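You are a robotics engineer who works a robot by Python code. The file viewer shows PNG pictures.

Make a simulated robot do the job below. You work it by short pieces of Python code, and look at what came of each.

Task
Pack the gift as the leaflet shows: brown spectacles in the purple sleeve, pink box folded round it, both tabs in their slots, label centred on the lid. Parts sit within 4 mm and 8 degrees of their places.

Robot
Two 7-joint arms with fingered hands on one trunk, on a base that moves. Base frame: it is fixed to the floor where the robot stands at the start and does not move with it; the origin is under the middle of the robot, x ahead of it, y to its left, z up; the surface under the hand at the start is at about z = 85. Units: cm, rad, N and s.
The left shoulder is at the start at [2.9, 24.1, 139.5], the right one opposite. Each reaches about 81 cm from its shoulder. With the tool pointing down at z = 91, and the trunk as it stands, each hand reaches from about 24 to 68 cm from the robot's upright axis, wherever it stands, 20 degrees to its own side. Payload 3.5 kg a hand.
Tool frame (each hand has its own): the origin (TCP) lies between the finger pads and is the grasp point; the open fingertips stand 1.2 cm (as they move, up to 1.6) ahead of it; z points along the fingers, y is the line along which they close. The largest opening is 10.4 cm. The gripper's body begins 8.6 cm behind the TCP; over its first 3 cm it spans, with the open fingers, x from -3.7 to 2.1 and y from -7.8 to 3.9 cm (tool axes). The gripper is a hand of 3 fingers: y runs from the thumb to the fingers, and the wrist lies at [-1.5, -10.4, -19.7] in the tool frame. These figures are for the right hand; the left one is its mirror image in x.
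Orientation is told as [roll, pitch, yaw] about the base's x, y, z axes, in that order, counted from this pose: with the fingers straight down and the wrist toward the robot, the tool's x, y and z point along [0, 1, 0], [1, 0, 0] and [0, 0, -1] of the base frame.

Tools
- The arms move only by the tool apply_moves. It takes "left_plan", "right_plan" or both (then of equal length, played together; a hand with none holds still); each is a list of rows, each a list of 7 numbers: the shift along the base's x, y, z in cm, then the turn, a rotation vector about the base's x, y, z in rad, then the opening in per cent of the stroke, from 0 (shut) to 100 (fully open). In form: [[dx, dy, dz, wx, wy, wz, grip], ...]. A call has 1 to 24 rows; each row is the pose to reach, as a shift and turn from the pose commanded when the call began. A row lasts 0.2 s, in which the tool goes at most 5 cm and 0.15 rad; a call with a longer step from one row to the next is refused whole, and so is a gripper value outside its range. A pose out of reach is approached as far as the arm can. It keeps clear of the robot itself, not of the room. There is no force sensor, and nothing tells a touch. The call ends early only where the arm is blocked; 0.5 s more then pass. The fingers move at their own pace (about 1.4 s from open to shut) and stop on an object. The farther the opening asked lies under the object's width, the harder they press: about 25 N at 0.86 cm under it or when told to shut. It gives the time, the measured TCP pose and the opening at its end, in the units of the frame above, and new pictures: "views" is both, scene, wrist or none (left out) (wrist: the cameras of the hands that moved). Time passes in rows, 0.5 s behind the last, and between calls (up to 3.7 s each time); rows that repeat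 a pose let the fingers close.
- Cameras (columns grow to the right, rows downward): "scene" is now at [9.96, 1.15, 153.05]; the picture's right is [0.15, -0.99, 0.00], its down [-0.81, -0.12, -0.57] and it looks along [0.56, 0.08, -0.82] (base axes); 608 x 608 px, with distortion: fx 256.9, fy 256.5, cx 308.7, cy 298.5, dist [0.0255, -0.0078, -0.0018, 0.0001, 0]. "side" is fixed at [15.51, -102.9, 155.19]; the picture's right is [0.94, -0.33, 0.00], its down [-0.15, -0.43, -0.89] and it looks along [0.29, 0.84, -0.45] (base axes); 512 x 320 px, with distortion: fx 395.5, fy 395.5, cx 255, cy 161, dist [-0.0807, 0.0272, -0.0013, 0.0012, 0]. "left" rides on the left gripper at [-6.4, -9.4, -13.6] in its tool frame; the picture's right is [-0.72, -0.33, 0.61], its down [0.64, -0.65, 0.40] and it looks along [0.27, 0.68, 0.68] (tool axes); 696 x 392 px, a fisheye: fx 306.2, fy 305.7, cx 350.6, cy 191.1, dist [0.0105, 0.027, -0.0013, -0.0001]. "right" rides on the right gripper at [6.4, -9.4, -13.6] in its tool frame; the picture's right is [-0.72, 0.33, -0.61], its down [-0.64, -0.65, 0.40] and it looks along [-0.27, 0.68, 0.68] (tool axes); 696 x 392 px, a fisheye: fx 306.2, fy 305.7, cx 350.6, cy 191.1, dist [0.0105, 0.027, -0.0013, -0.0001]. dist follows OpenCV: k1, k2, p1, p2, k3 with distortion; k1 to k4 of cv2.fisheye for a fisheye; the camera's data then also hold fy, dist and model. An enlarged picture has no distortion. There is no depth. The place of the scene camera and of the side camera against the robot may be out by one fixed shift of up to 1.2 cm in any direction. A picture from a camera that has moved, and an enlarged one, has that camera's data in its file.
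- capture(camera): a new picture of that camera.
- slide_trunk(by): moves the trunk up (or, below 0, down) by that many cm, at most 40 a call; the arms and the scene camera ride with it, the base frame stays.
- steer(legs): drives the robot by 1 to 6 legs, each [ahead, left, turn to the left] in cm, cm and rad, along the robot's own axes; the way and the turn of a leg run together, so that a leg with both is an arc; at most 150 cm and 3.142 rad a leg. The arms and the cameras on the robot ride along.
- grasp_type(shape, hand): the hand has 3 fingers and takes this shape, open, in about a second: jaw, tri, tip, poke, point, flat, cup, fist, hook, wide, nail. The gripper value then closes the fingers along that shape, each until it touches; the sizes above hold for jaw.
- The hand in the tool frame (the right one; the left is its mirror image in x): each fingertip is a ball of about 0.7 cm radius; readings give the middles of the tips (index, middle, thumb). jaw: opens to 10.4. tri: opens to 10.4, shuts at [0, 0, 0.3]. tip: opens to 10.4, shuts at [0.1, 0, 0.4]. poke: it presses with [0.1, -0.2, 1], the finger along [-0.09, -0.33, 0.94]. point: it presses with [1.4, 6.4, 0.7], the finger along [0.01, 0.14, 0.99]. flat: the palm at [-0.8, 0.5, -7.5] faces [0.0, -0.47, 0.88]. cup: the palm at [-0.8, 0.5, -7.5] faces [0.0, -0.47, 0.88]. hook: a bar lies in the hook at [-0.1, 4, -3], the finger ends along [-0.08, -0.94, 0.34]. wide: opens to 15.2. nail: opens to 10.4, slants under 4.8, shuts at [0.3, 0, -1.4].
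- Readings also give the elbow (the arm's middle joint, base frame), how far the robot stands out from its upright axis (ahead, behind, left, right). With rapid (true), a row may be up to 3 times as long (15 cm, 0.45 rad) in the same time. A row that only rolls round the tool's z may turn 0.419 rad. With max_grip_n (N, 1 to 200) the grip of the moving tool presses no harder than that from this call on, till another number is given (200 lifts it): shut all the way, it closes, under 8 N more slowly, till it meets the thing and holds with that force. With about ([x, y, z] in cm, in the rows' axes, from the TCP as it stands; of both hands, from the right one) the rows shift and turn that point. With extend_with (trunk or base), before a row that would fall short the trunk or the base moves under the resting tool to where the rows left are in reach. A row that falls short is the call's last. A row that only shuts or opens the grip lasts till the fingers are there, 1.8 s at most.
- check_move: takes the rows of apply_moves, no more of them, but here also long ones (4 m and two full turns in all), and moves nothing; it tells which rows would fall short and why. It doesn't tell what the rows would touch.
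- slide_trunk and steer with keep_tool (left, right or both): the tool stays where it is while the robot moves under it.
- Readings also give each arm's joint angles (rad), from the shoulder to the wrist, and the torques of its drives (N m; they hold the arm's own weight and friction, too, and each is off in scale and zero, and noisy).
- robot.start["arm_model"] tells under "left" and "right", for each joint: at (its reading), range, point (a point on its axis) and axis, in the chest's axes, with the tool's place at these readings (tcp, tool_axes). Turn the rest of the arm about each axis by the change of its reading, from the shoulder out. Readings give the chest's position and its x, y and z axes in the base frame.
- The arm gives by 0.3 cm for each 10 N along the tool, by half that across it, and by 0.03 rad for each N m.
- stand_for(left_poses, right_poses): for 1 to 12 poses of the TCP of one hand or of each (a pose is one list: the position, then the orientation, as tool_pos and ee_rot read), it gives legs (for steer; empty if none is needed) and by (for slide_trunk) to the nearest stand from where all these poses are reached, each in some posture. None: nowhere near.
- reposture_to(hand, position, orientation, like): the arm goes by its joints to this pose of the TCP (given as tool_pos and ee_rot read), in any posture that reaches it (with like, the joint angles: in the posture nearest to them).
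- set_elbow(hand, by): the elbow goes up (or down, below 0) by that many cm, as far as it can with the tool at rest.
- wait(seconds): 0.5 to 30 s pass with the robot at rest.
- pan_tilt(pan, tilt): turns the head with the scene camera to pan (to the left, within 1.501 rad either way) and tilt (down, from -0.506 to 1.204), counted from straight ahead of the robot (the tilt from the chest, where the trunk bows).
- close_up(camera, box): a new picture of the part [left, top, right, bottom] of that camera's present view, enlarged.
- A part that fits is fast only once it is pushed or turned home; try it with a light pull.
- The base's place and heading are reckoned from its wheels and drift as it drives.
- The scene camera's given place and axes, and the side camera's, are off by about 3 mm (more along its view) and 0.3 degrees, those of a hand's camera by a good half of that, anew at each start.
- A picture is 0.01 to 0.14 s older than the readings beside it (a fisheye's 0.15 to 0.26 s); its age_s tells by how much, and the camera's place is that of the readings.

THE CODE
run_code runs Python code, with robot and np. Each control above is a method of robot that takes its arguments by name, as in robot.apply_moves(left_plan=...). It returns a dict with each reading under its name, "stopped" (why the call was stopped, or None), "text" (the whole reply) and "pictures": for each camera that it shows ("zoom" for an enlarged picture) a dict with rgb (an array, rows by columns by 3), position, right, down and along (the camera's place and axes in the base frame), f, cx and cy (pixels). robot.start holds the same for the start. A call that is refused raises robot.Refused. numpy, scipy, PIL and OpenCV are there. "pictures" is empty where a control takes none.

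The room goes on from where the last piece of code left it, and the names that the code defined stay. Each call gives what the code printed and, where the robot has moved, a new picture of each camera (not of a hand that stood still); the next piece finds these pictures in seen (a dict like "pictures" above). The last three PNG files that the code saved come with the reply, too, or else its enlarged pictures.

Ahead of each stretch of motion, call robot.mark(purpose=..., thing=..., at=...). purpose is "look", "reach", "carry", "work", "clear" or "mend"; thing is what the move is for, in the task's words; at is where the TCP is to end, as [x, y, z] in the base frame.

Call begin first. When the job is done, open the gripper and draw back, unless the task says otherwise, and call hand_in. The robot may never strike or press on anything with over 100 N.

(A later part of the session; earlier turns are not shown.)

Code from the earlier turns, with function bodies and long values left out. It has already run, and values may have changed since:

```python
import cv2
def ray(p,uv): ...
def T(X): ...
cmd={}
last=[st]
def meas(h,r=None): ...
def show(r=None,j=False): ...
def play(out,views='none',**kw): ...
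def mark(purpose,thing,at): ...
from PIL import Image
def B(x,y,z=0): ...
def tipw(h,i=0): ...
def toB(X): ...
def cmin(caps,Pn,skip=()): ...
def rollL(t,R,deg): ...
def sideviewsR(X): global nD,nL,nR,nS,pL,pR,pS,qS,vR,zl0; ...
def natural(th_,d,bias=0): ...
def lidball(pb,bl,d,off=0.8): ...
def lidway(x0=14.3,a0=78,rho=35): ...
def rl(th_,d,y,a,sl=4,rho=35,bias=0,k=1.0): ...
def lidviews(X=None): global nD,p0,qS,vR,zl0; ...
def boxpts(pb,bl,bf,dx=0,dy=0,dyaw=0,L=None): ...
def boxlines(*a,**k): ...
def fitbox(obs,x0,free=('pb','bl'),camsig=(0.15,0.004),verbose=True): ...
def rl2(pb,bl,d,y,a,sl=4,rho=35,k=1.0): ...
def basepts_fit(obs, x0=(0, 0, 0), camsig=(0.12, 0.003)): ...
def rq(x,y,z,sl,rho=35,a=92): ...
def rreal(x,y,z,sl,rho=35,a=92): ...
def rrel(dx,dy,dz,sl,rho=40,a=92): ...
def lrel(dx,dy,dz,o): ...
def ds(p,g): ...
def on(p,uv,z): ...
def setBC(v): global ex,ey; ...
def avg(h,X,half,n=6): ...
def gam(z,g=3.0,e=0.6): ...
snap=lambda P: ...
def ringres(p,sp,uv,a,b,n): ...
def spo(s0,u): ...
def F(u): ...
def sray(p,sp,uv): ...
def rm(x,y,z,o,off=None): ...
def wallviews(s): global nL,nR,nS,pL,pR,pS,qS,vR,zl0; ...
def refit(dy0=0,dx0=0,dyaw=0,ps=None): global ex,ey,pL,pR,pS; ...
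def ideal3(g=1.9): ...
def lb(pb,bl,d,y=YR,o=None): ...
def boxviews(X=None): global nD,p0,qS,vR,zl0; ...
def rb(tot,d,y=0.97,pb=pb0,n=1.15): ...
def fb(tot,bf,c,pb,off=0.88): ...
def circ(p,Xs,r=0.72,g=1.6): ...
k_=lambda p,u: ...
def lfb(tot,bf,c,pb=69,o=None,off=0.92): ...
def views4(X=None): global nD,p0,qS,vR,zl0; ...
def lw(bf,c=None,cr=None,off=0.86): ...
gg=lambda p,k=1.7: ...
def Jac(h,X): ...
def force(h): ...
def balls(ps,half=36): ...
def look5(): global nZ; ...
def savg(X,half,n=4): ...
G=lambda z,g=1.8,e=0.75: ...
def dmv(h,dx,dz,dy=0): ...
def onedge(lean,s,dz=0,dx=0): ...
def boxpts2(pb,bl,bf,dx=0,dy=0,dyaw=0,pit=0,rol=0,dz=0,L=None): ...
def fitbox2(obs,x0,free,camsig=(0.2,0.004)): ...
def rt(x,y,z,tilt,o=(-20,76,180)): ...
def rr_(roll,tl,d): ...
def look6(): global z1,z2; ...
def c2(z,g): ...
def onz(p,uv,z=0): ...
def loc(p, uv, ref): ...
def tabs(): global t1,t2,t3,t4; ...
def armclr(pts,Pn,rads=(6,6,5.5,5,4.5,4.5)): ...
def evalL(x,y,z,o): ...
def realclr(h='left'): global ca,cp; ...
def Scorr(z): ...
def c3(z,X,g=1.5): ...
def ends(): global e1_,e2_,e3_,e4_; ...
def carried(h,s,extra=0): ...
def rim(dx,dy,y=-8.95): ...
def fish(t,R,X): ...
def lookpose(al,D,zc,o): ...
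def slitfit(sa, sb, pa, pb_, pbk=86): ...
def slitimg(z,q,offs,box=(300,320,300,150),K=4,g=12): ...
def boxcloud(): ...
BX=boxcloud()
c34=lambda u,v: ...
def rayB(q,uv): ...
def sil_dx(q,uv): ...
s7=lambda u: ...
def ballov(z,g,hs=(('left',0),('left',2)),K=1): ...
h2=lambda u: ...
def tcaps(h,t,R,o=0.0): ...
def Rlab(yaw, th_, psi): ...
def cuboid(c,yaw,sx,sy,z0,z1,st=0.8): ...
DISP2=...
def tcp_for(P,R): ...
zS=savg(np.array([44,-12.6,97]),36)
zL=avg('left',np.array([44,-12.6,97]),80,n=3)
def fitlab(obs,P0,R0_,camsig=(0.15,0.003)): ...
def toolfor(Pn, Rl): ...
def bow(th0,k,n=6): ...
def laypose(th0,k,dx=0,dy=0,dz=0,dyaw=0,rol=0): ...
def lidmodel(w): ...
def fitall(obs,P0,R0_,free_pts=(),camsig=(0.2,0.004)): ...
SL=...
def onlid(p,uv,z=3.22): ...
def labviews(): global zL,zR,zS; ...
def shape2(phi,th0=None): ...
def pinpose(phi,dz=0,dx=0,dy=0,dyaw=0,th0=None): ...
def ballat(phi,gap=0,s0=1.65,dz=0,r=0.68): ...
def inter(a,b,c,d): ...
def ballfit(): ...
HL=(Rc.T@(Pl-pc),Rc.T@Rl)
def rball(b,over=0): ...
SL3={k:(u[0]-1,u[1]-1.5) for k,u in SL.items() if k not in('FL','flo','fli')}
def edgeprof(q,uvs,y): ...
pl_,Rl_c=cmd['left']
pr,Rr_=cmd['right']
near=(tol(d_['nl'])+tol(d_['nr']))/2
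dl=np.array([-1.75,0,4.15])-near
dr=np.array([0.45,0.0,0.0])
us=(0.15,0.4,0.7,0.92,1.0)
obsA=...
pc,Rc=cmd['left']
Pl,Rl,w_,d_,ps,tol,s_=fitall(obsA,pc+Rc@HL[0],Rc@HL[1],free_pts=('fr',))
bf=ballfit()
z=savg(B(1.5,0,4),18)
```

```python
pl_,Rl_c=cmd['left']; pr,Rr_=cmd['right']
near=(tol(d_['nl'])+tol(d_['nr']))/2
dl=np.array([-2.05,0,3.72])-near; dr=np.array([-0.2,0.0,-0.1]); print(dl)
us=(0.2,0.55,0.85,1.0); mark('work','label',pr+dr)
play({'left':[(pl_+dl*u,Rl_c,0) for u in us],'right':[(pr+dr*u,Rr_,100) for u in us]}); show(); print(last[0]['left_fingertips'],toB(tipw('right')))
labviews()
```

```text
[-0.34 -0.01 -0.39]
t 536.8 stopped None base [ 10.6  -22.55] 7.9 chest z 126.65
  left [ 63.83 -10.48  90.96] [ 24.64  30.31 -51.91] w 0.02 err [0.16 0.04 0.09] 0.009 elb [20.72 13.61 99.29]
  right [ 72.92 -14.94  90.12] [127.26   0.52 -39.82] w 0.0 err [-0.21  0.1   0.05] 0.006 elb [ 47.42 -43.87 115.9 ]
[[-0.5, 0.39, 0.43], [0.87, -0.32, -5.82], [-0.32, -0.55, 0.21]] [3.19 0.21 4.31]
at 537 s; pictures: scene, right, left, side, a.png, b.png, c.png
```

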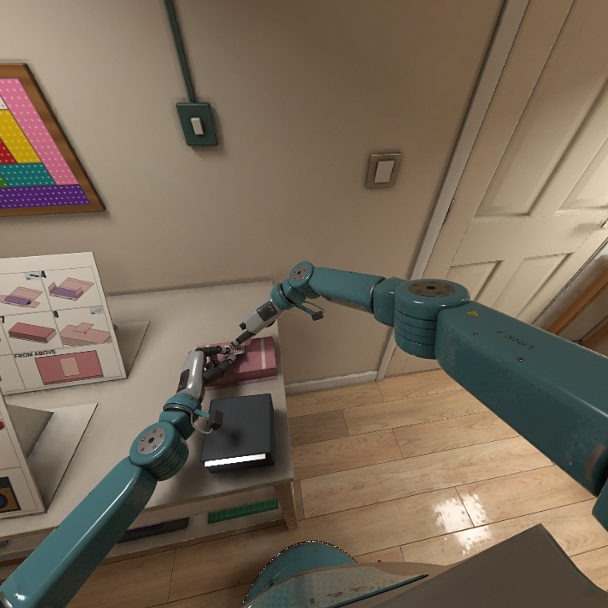

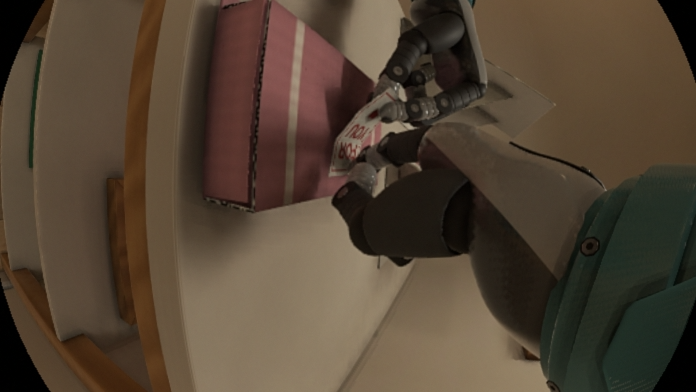

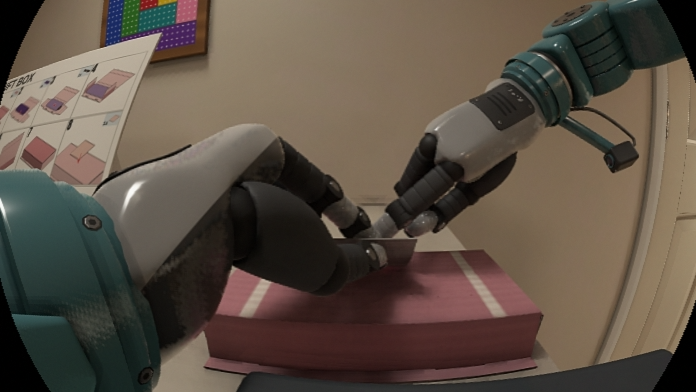

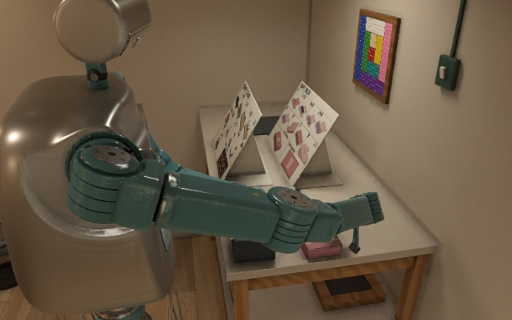

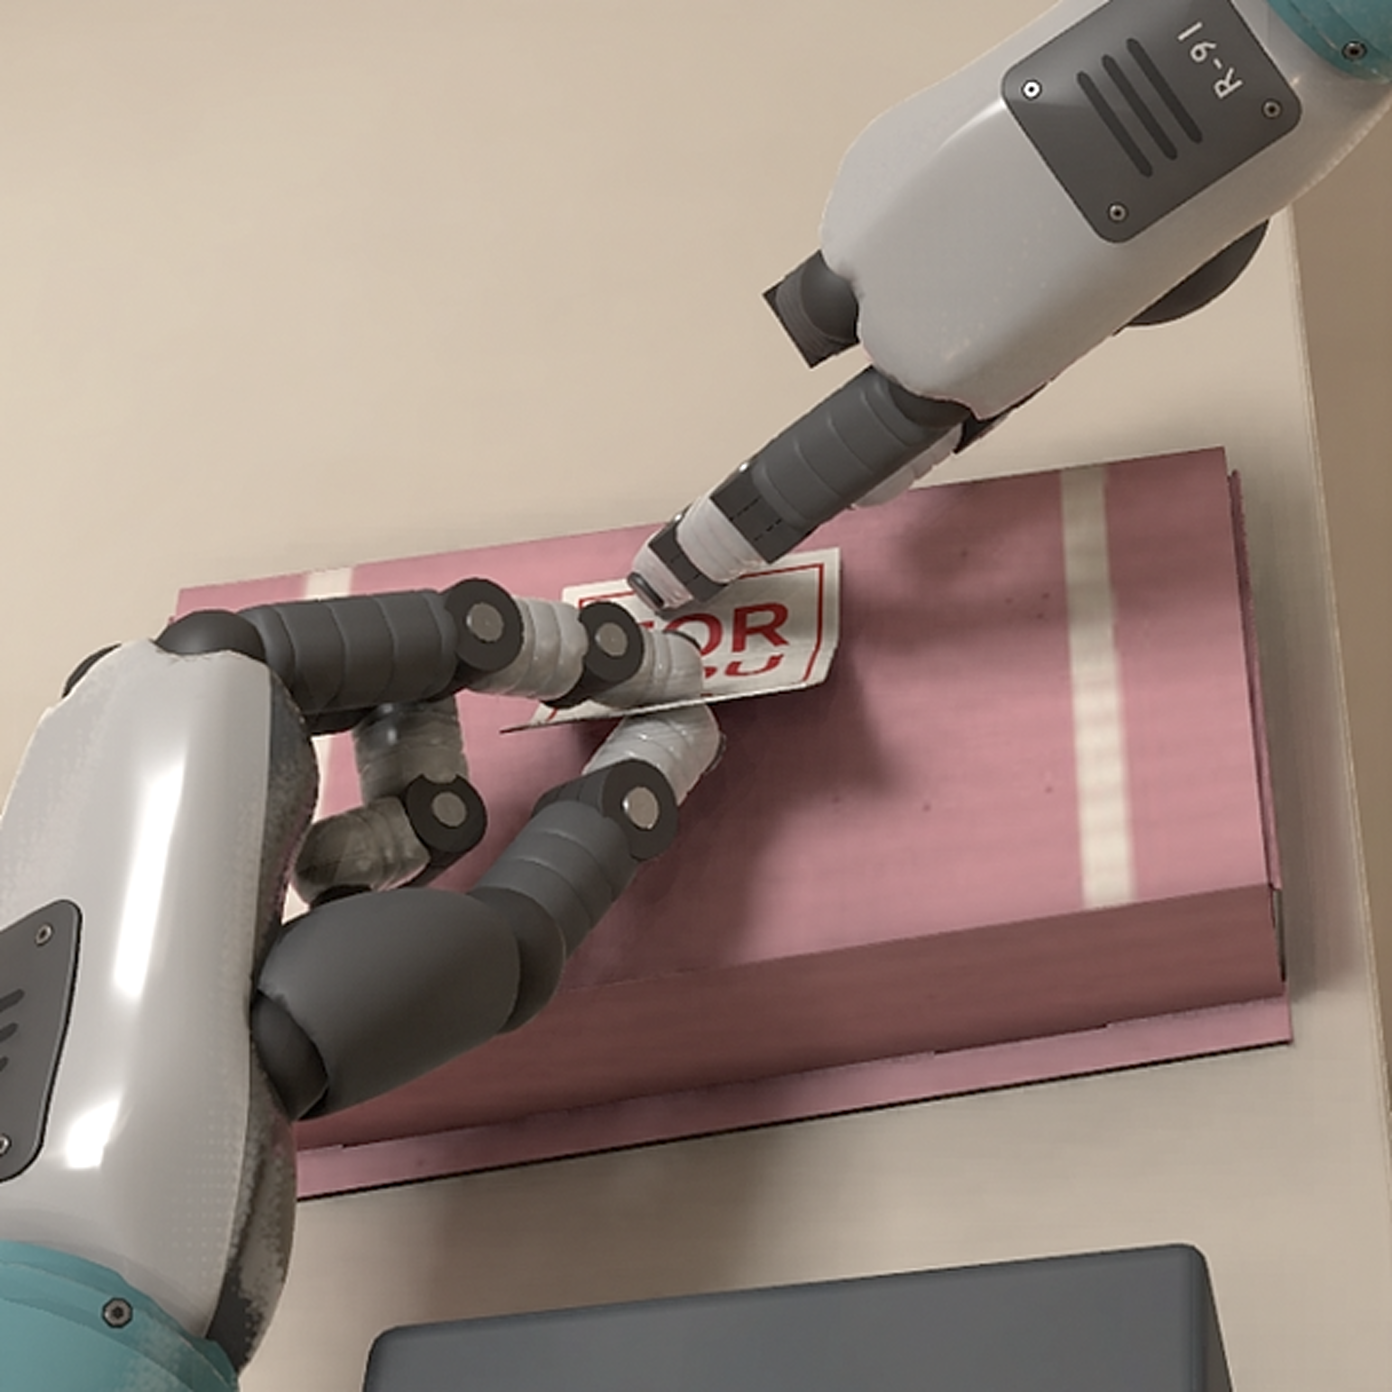

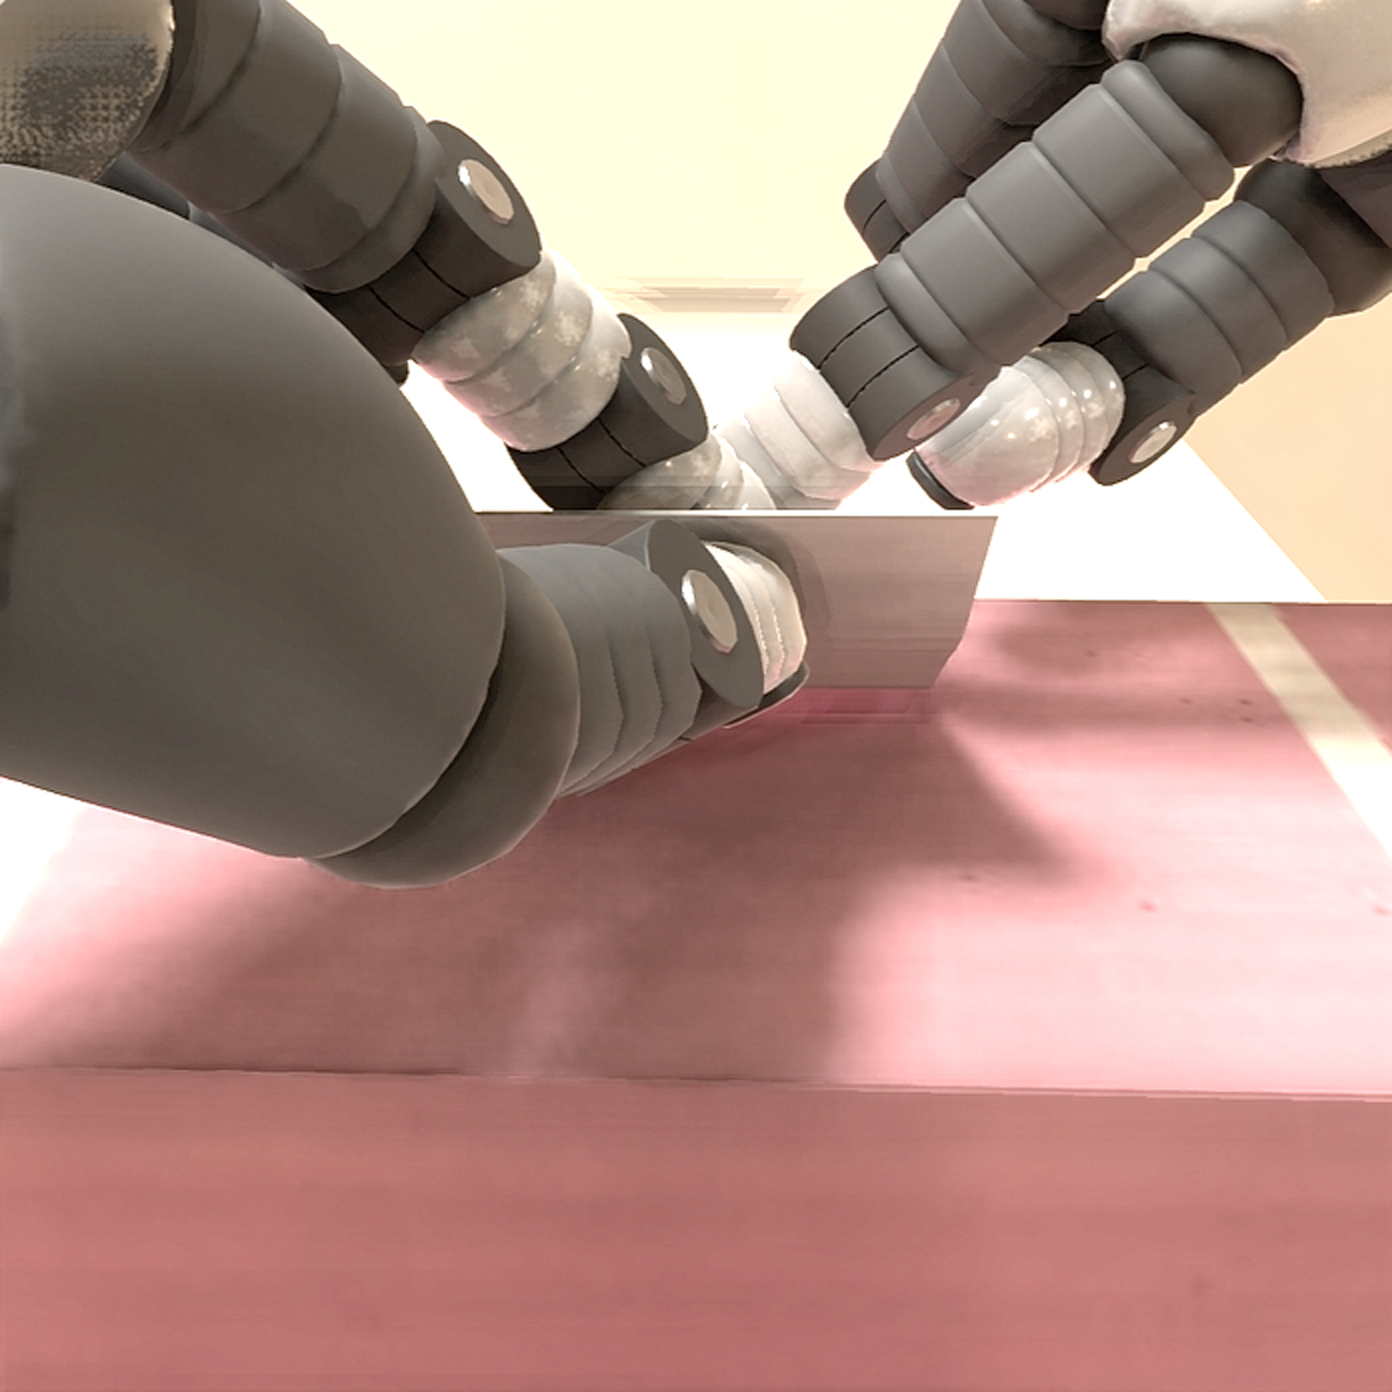

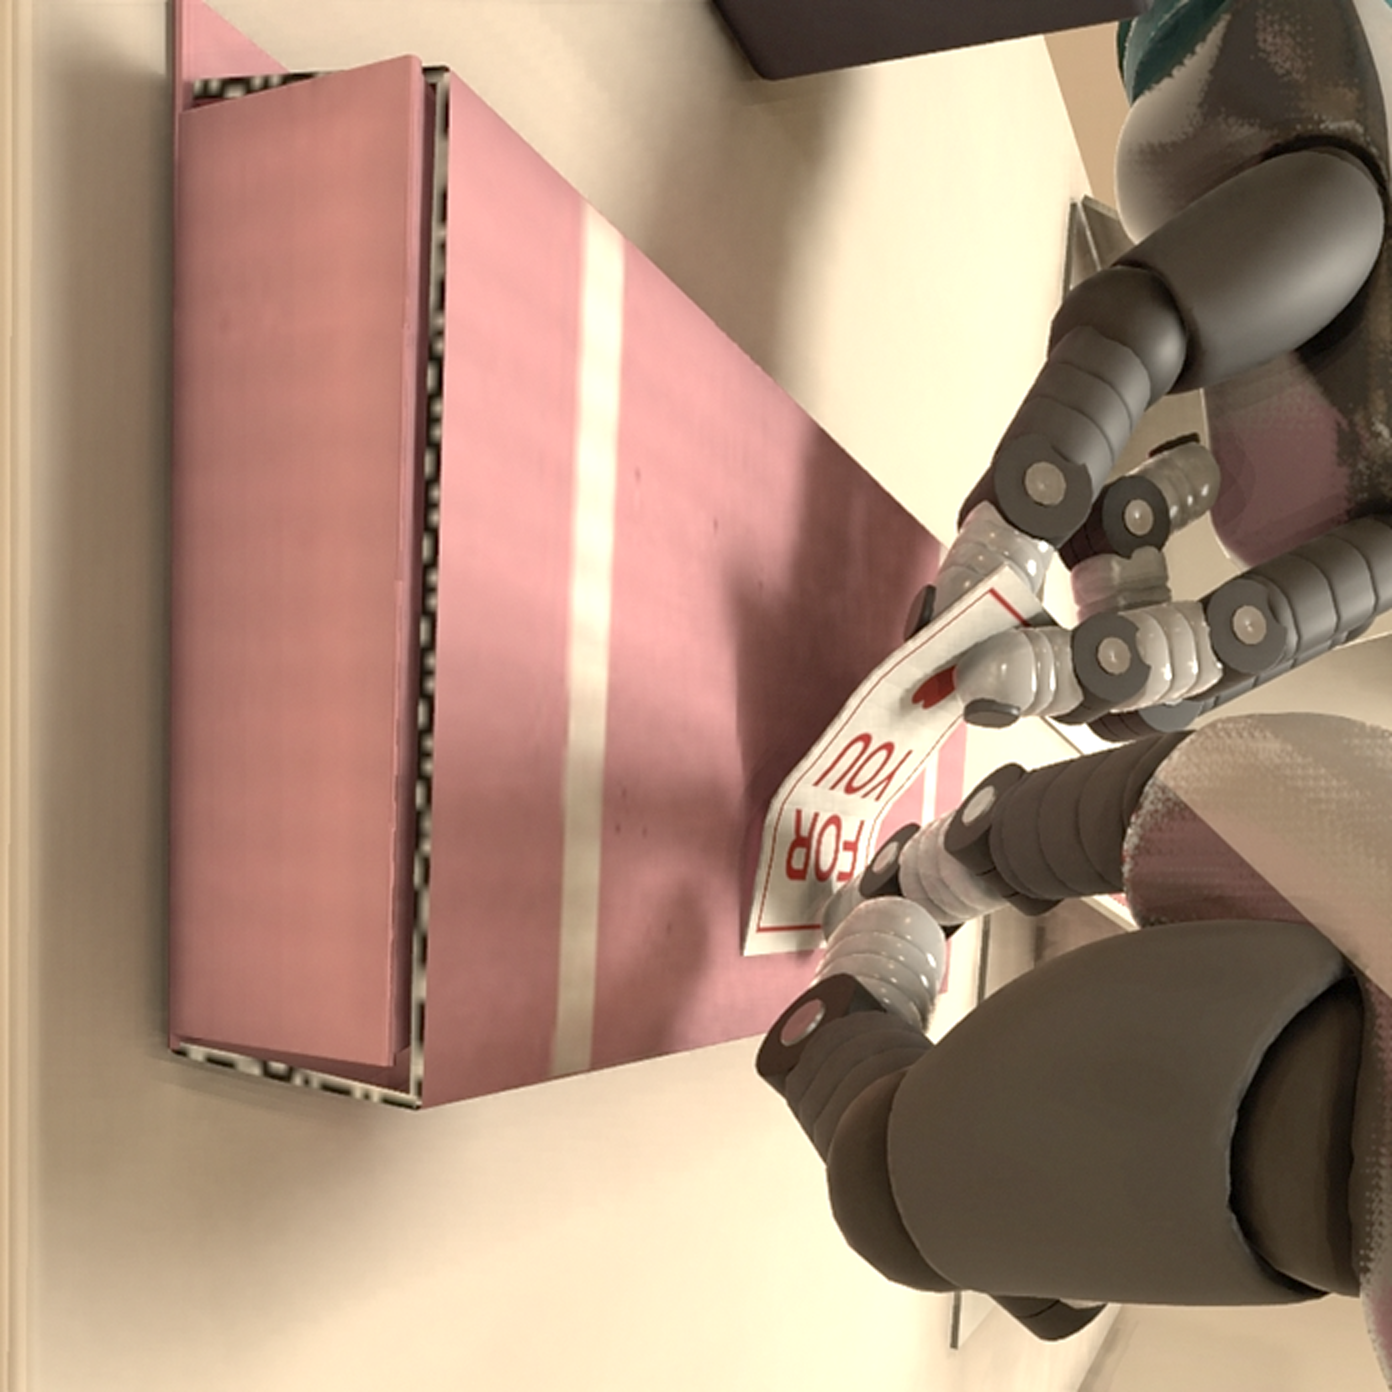

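```python
print(last[0]['right_fingertips'],last[0]['right_gripper_width'])
obsA=[(zS,dict(SL3,BL=(179,589),blo=(305,572),bli=(353,566),nl=(499,732),fr=(839,547))),
      (zL,{'bri':(1205,602),'bro':(1273,603),'nr':(997,515)}),
      (zR,{'BR':(421,1109),'FR':(450,68),'bro':(551,1077),'bri':(590,1069),'fro':(586,201),'fri':(625,238),'fr':(743,955),'nr':(1006,566)})]
pc,Rc=cmd['left']
Pl,Rl,w_,d_,ps,tol,s_=fitall(obsA,pc+Rc@HL[0],Rc@HL[1],free_pts=('fr',))
bf=ballfit(); print('ball',tol(bf))
edgeprof(ps[2],((743,955),(755,870),(767,812),(778,790),(820,738),(868,675),(935,620),(1006,566)),tol(d_['fr'])[1])
print('far edge pts',onlid(ps[0],(839,547),3.28),onlid(ps[0],(563,587),3.28))
c=tcaps('left',*meas('left'),0.3); print(cmin(c,DISP2),cmin(c,BX))
```

```text
[[1.4, 6.35, 0.01], [-1.04, -0.73, -5.68], [1.8, 3.11, -2.71]] 0.0
max res 0.04 rms 0.018 lid [ 4.87  6.56  7.42  0.27 -0.03  0.04] cams [[-0.09, 0.08, 0.12], [0.04, 0.18, -0.09], [0.01, -0.24, -0.19]]
  nl [-2.07  2.62  3.63]
  nr [-2.1  -2.43  3.75]
  fr [ 3.6  -2.42  0.13]
  fl [ 2.18  2.45 -2.02]
ball [ 3.01 -0.02  0.89]
[ 3.57 -2.42  0.1 ] [ 2.27 -2.42  0.22] [ 1.4  -2.42  0.37] [ 1.07 -2.42  0.52] [ 0.29 -2.42  1.15] [-0.62 -2.42  1.84] [-1.38 -2.42  2.79] [-2.1  -2.42  3.76] 
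far edge pts [ 3.67 -2.41  0.08] [3.63 2.64 0.08]
(np.float64(1.0), 'wrist') (np.float64(1.3), 't3')
at 537 s; pictures: none, as the robot has not moved
```

```python
pl_,Rl_c=cmd['left']; pr,Rr_=cmd['right']; tq0={h:np.array(last[0][h+'_joint torques']) for h in('left','right')}
dl=np.array([-0.05,-0.05,-0.15]); dr=np.array([-0.15,-0.15,-0.68])
us=(0.15,0.4,0.7,0.92,1.0); mark('work','label',pr+dr)
play({'left':[(pl_+dl*min(1,2*u),Rl_c,0) for u in us],'right':[(pr+dr*u,Rr_,100) for u in us]}); show(); print(last[0]['right_fingertips'],toB(tipw('right')),force('right'))
labviews()
```

```text
t 538.3 stopped None base [ 10.6  -22.55] 7.9 chest z 126.65
  left [ 63.54 -10.44  90.74] [ 24.64  30.42 -51.91] w 0.02 err [-0.08  0.13  0.02] 0.010 elb [20.35 13.42 99.42]
  right [ 72.68 -14.87  89.7 ] [127.14   1.09 -39.88] w 9.61 err [-0.31  0.31  0.31] 0.016 elb [ 47.31 -43.58 115.13]
[[1.28, 6.35, -0.13], [-1.04, -0.73, -5.68], [1.8, 3.11, -2.71]] [2.96 0.29 4.14] [-0.5  0.1 -5.7]
at 538 s; pictures: scene, right, side, a.png, b.png, c.png
```

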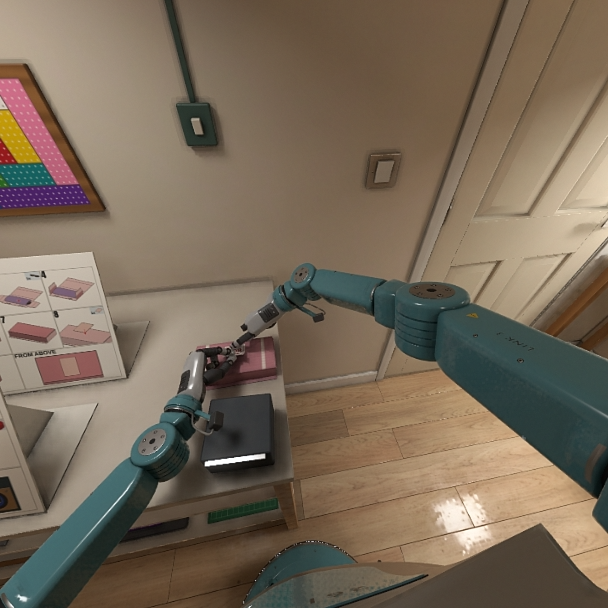

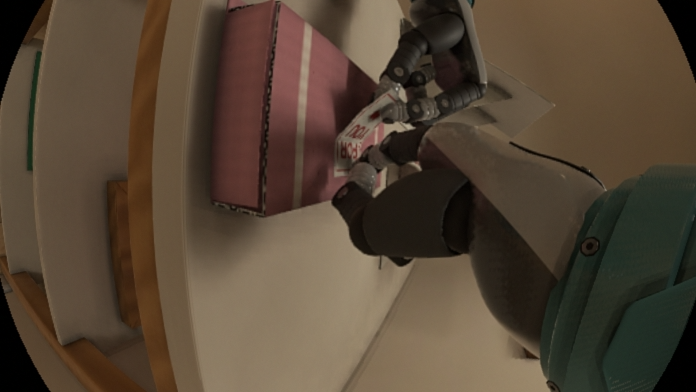

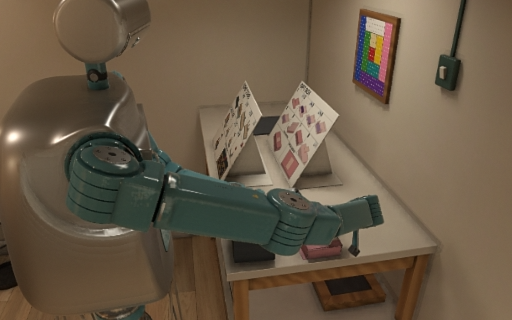

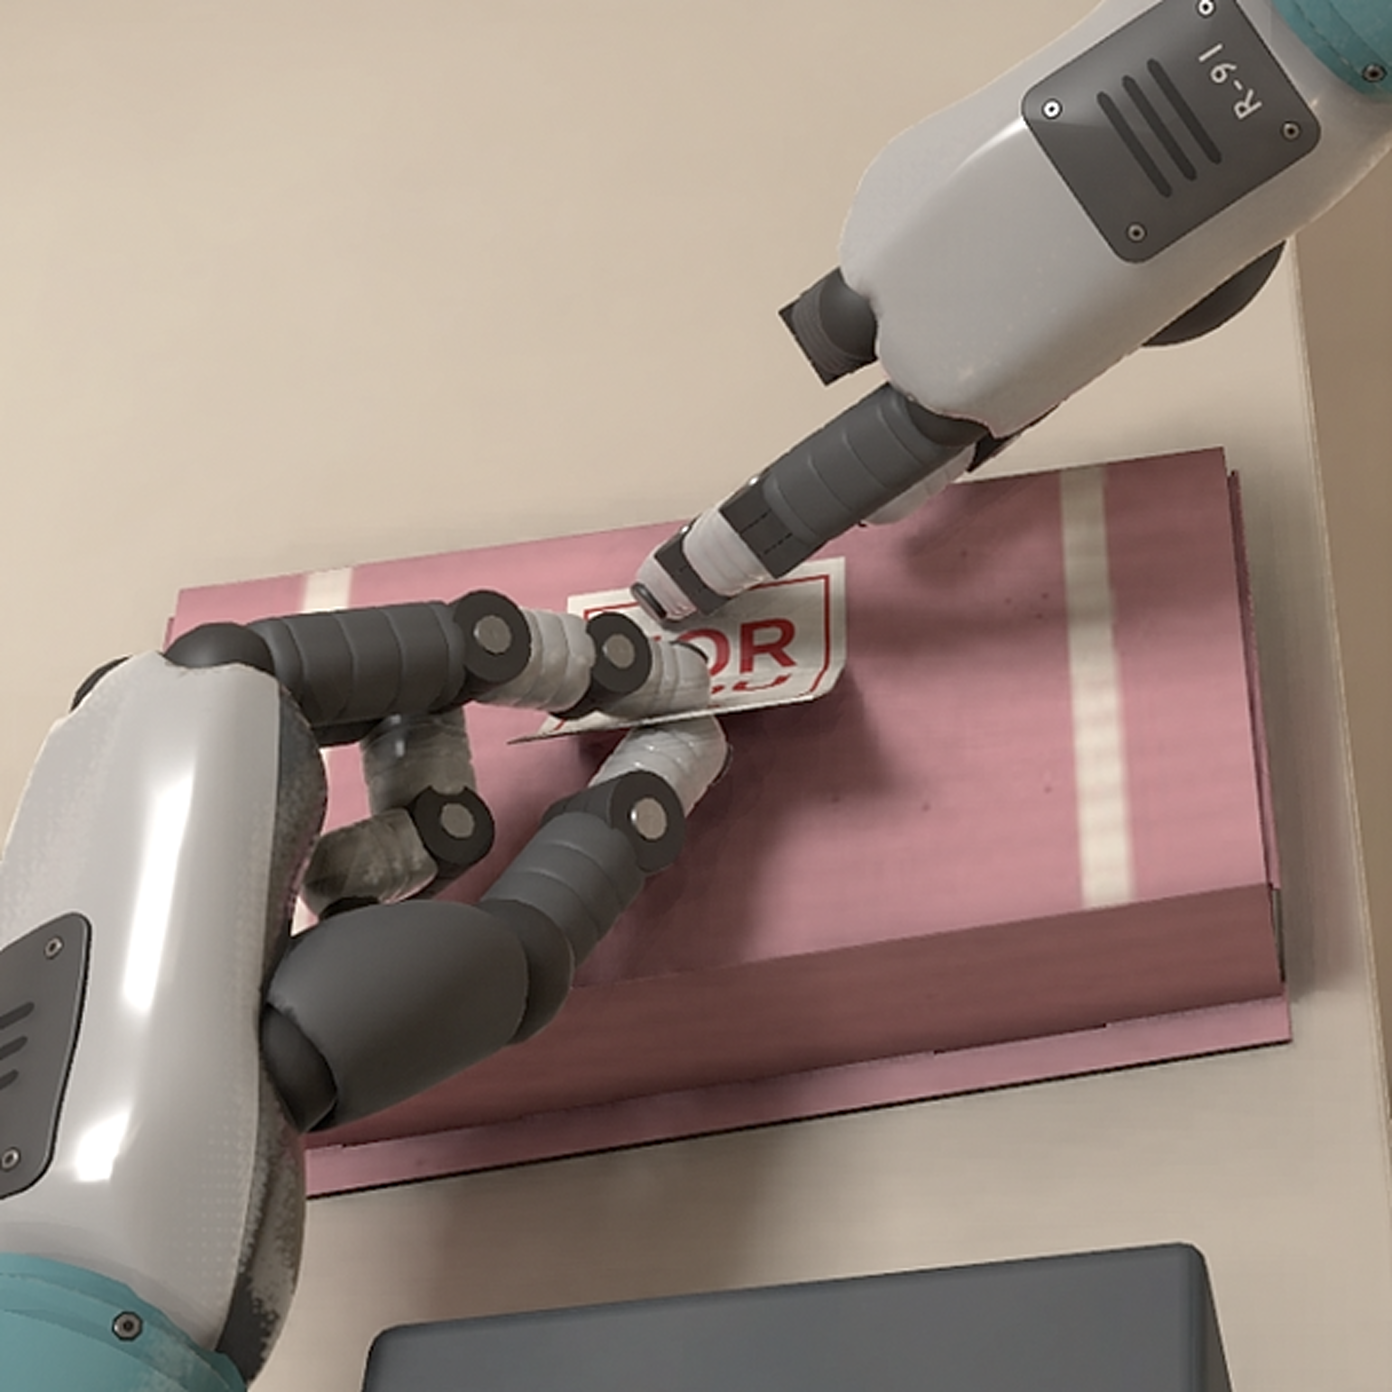

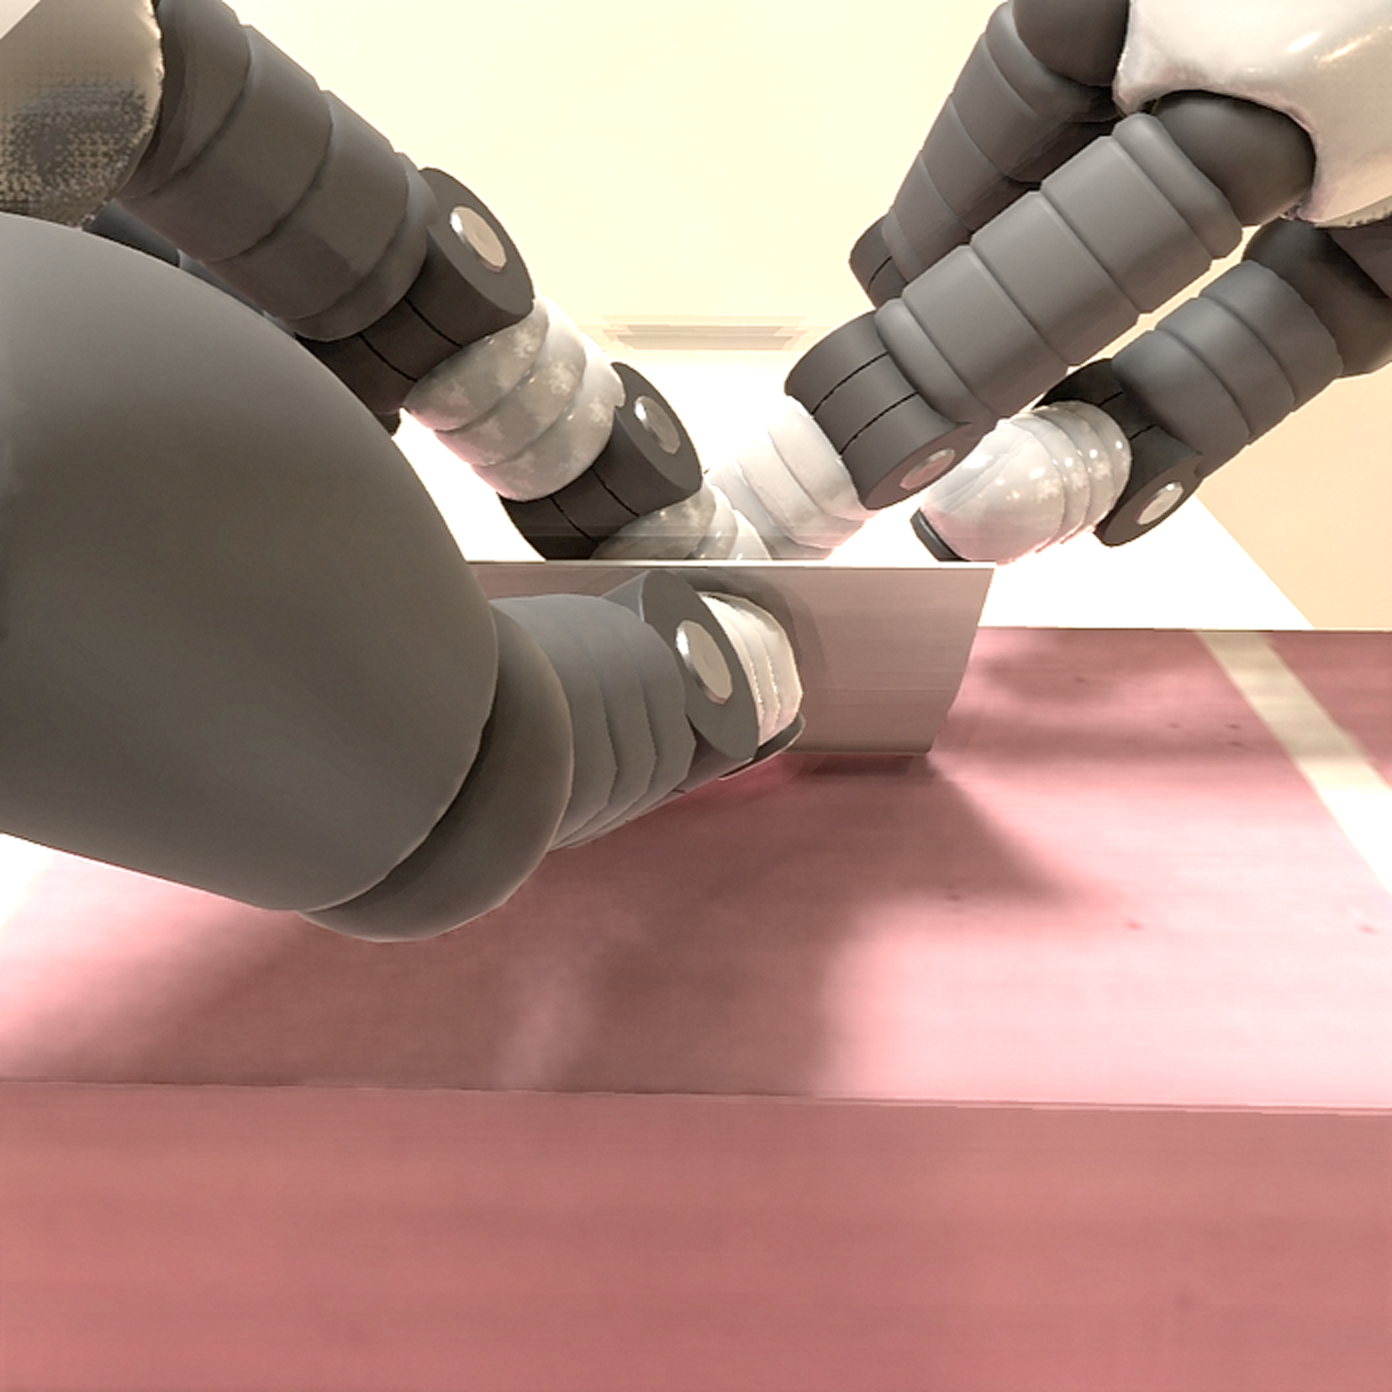

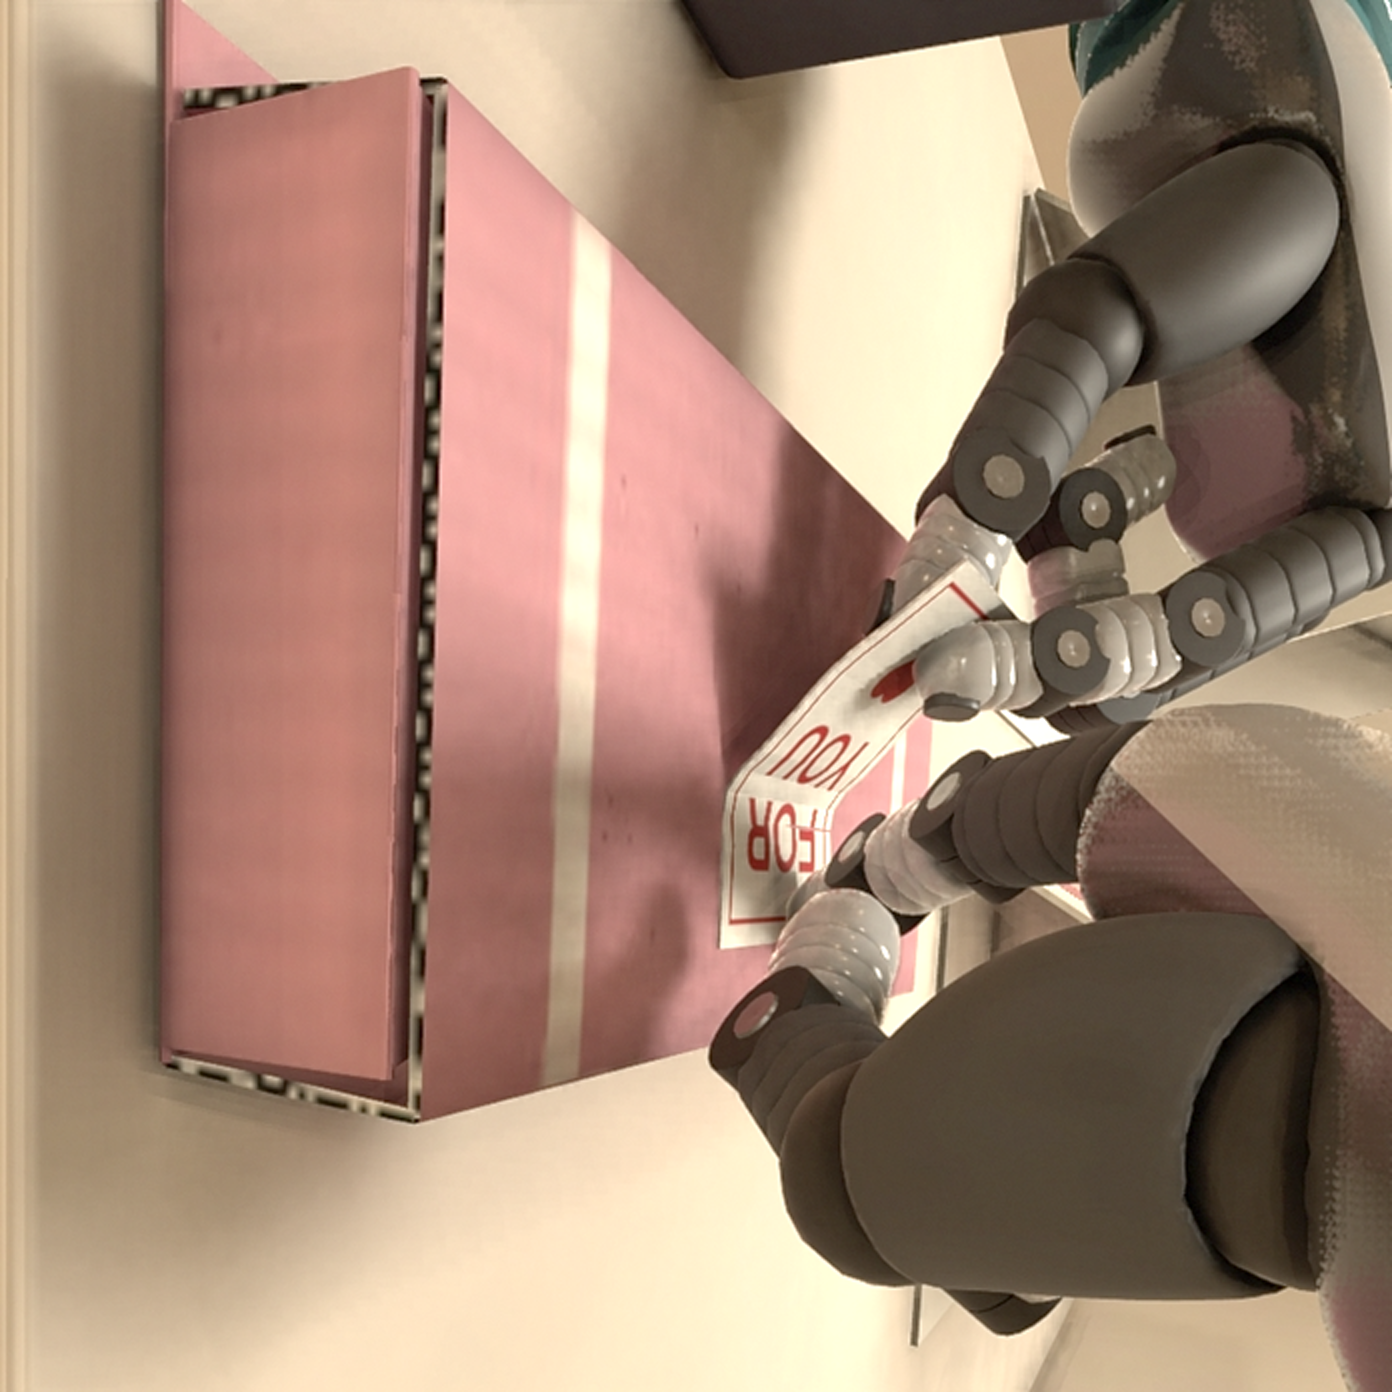

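```python
SL4={k:(u[0]-1.5,u[1]-1.5) for k,u in SL.items() if k not in('FL','flo','fli')}
obsA=[(zS,dict(SL4,BL=(179,589),blo=(305,572),bli=(353,566),nl=(507,743),fr=(846,557))),
      (zL,{'bri':(1194,630),'bro':(1261,631),'nr':(994,566)}),
      (zR,{'BR':(420,1122),'FR':(448,82),'bro':(540,1088),'bri':(577,1078),'fro':(573,207),'fri':(612,246),'fr':(721,949),'nr':(965,558)})]
pc,Rc=cmd['left']
Pl,Rl,w_,d_,ps,tol,s_=fitall(obsA,pc+Rc@HL[0],Rc@HL[1],free_pts=('fr',))
print('far edge pts',onlid(ps[0],(846,557),3.26),onlid(ps[0],(569,596),3.26),onlid(ps[2],(721,949),3.26),onlid(ps[2],(724,800),3.26))
print('thumb',tol(tipw('left',2)),'index',tol(tipw('left',0)))
```

```text
max res 0.04 rms 0.016 lid [ 4.87  6.57  7.43  0.22  0.04 -0.03] cams [[-0.1, 0.12, 0.14], [0.08, 0.13, 0.04], [0.01, -0.26, -0.04]]
  nl [-2.24  2.49  3.53]
  nr [-2.25 -2.56  3.47]
  fr [ 3.38 -2.54  0.13]
  fl [ 2.01  2.54 -2.12]
far edge pts [ 3.43 -2.53  0.06] [3.42 2.53 0.06] [ 3.39 -2.39  0.06] [ 1.16 -2.56  0.06]
thumb [-2.06 -0.25  2.41] index [-1.21 -0.18  2.89]
at 538 s; pictures: none, as the robot has not moved
```

```python
pl_,Rl_c=cmd['left']
seq=[(pl_+d,Rl_c,g) for d,g in(([0,0,0.05],8),([-0.05,0,0.15],15),([-0.3,0.05,0.25],16),([-0.8,0.2,0.3],16),([-1.5,0.45,0.3],16),([-2.2,0.8,0.35],16),([-2.8,1.2,0.5],16),([-3.1,1.5,0.8],16))]
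print([(cmin(tcaps('left',t,R,g*0.052),DISP2)[0].item(),cmin(tcaps('left',t,R,g*0.052),BX)[0].item()) for t,R,g in seq])
mark('clear','label',seq[-1][0])
play({'left':seq}); show(); print(tol(tipw('left',2)),force('right'))
labviews()
```

```text
[(0.9, 1.1), (1.0, 1.0), (1.0, 1.0), (0.8, 1.1), (0.3, 1.0), (-0.2, 1.1), (-0.6, 1.3), (-0.6, 1.7)]
t 541.9 stopped None base [ 10.6  -22.55] 7.9 chest z 126.67
  left [60.33 -9.12 91.66] [ 24.64  30.42 -51.91] w 1.66 err [-0.19 -0.05  0.14] 0.010 elb [18.08 15.58 99.88]
  right [ 72.38 -14.95  89.87] [127.49   1.55 -39.94] w 0.0 err [-0.61  0.23  0.48] 0.024 elb [ 47.31 -43.58 115.13]
[-6.06  0.85  2.55] [ 2.1  1.1 -7.6]
at 542 s; pictures: scene, right, left, side, a.png, b.png, c.png
```

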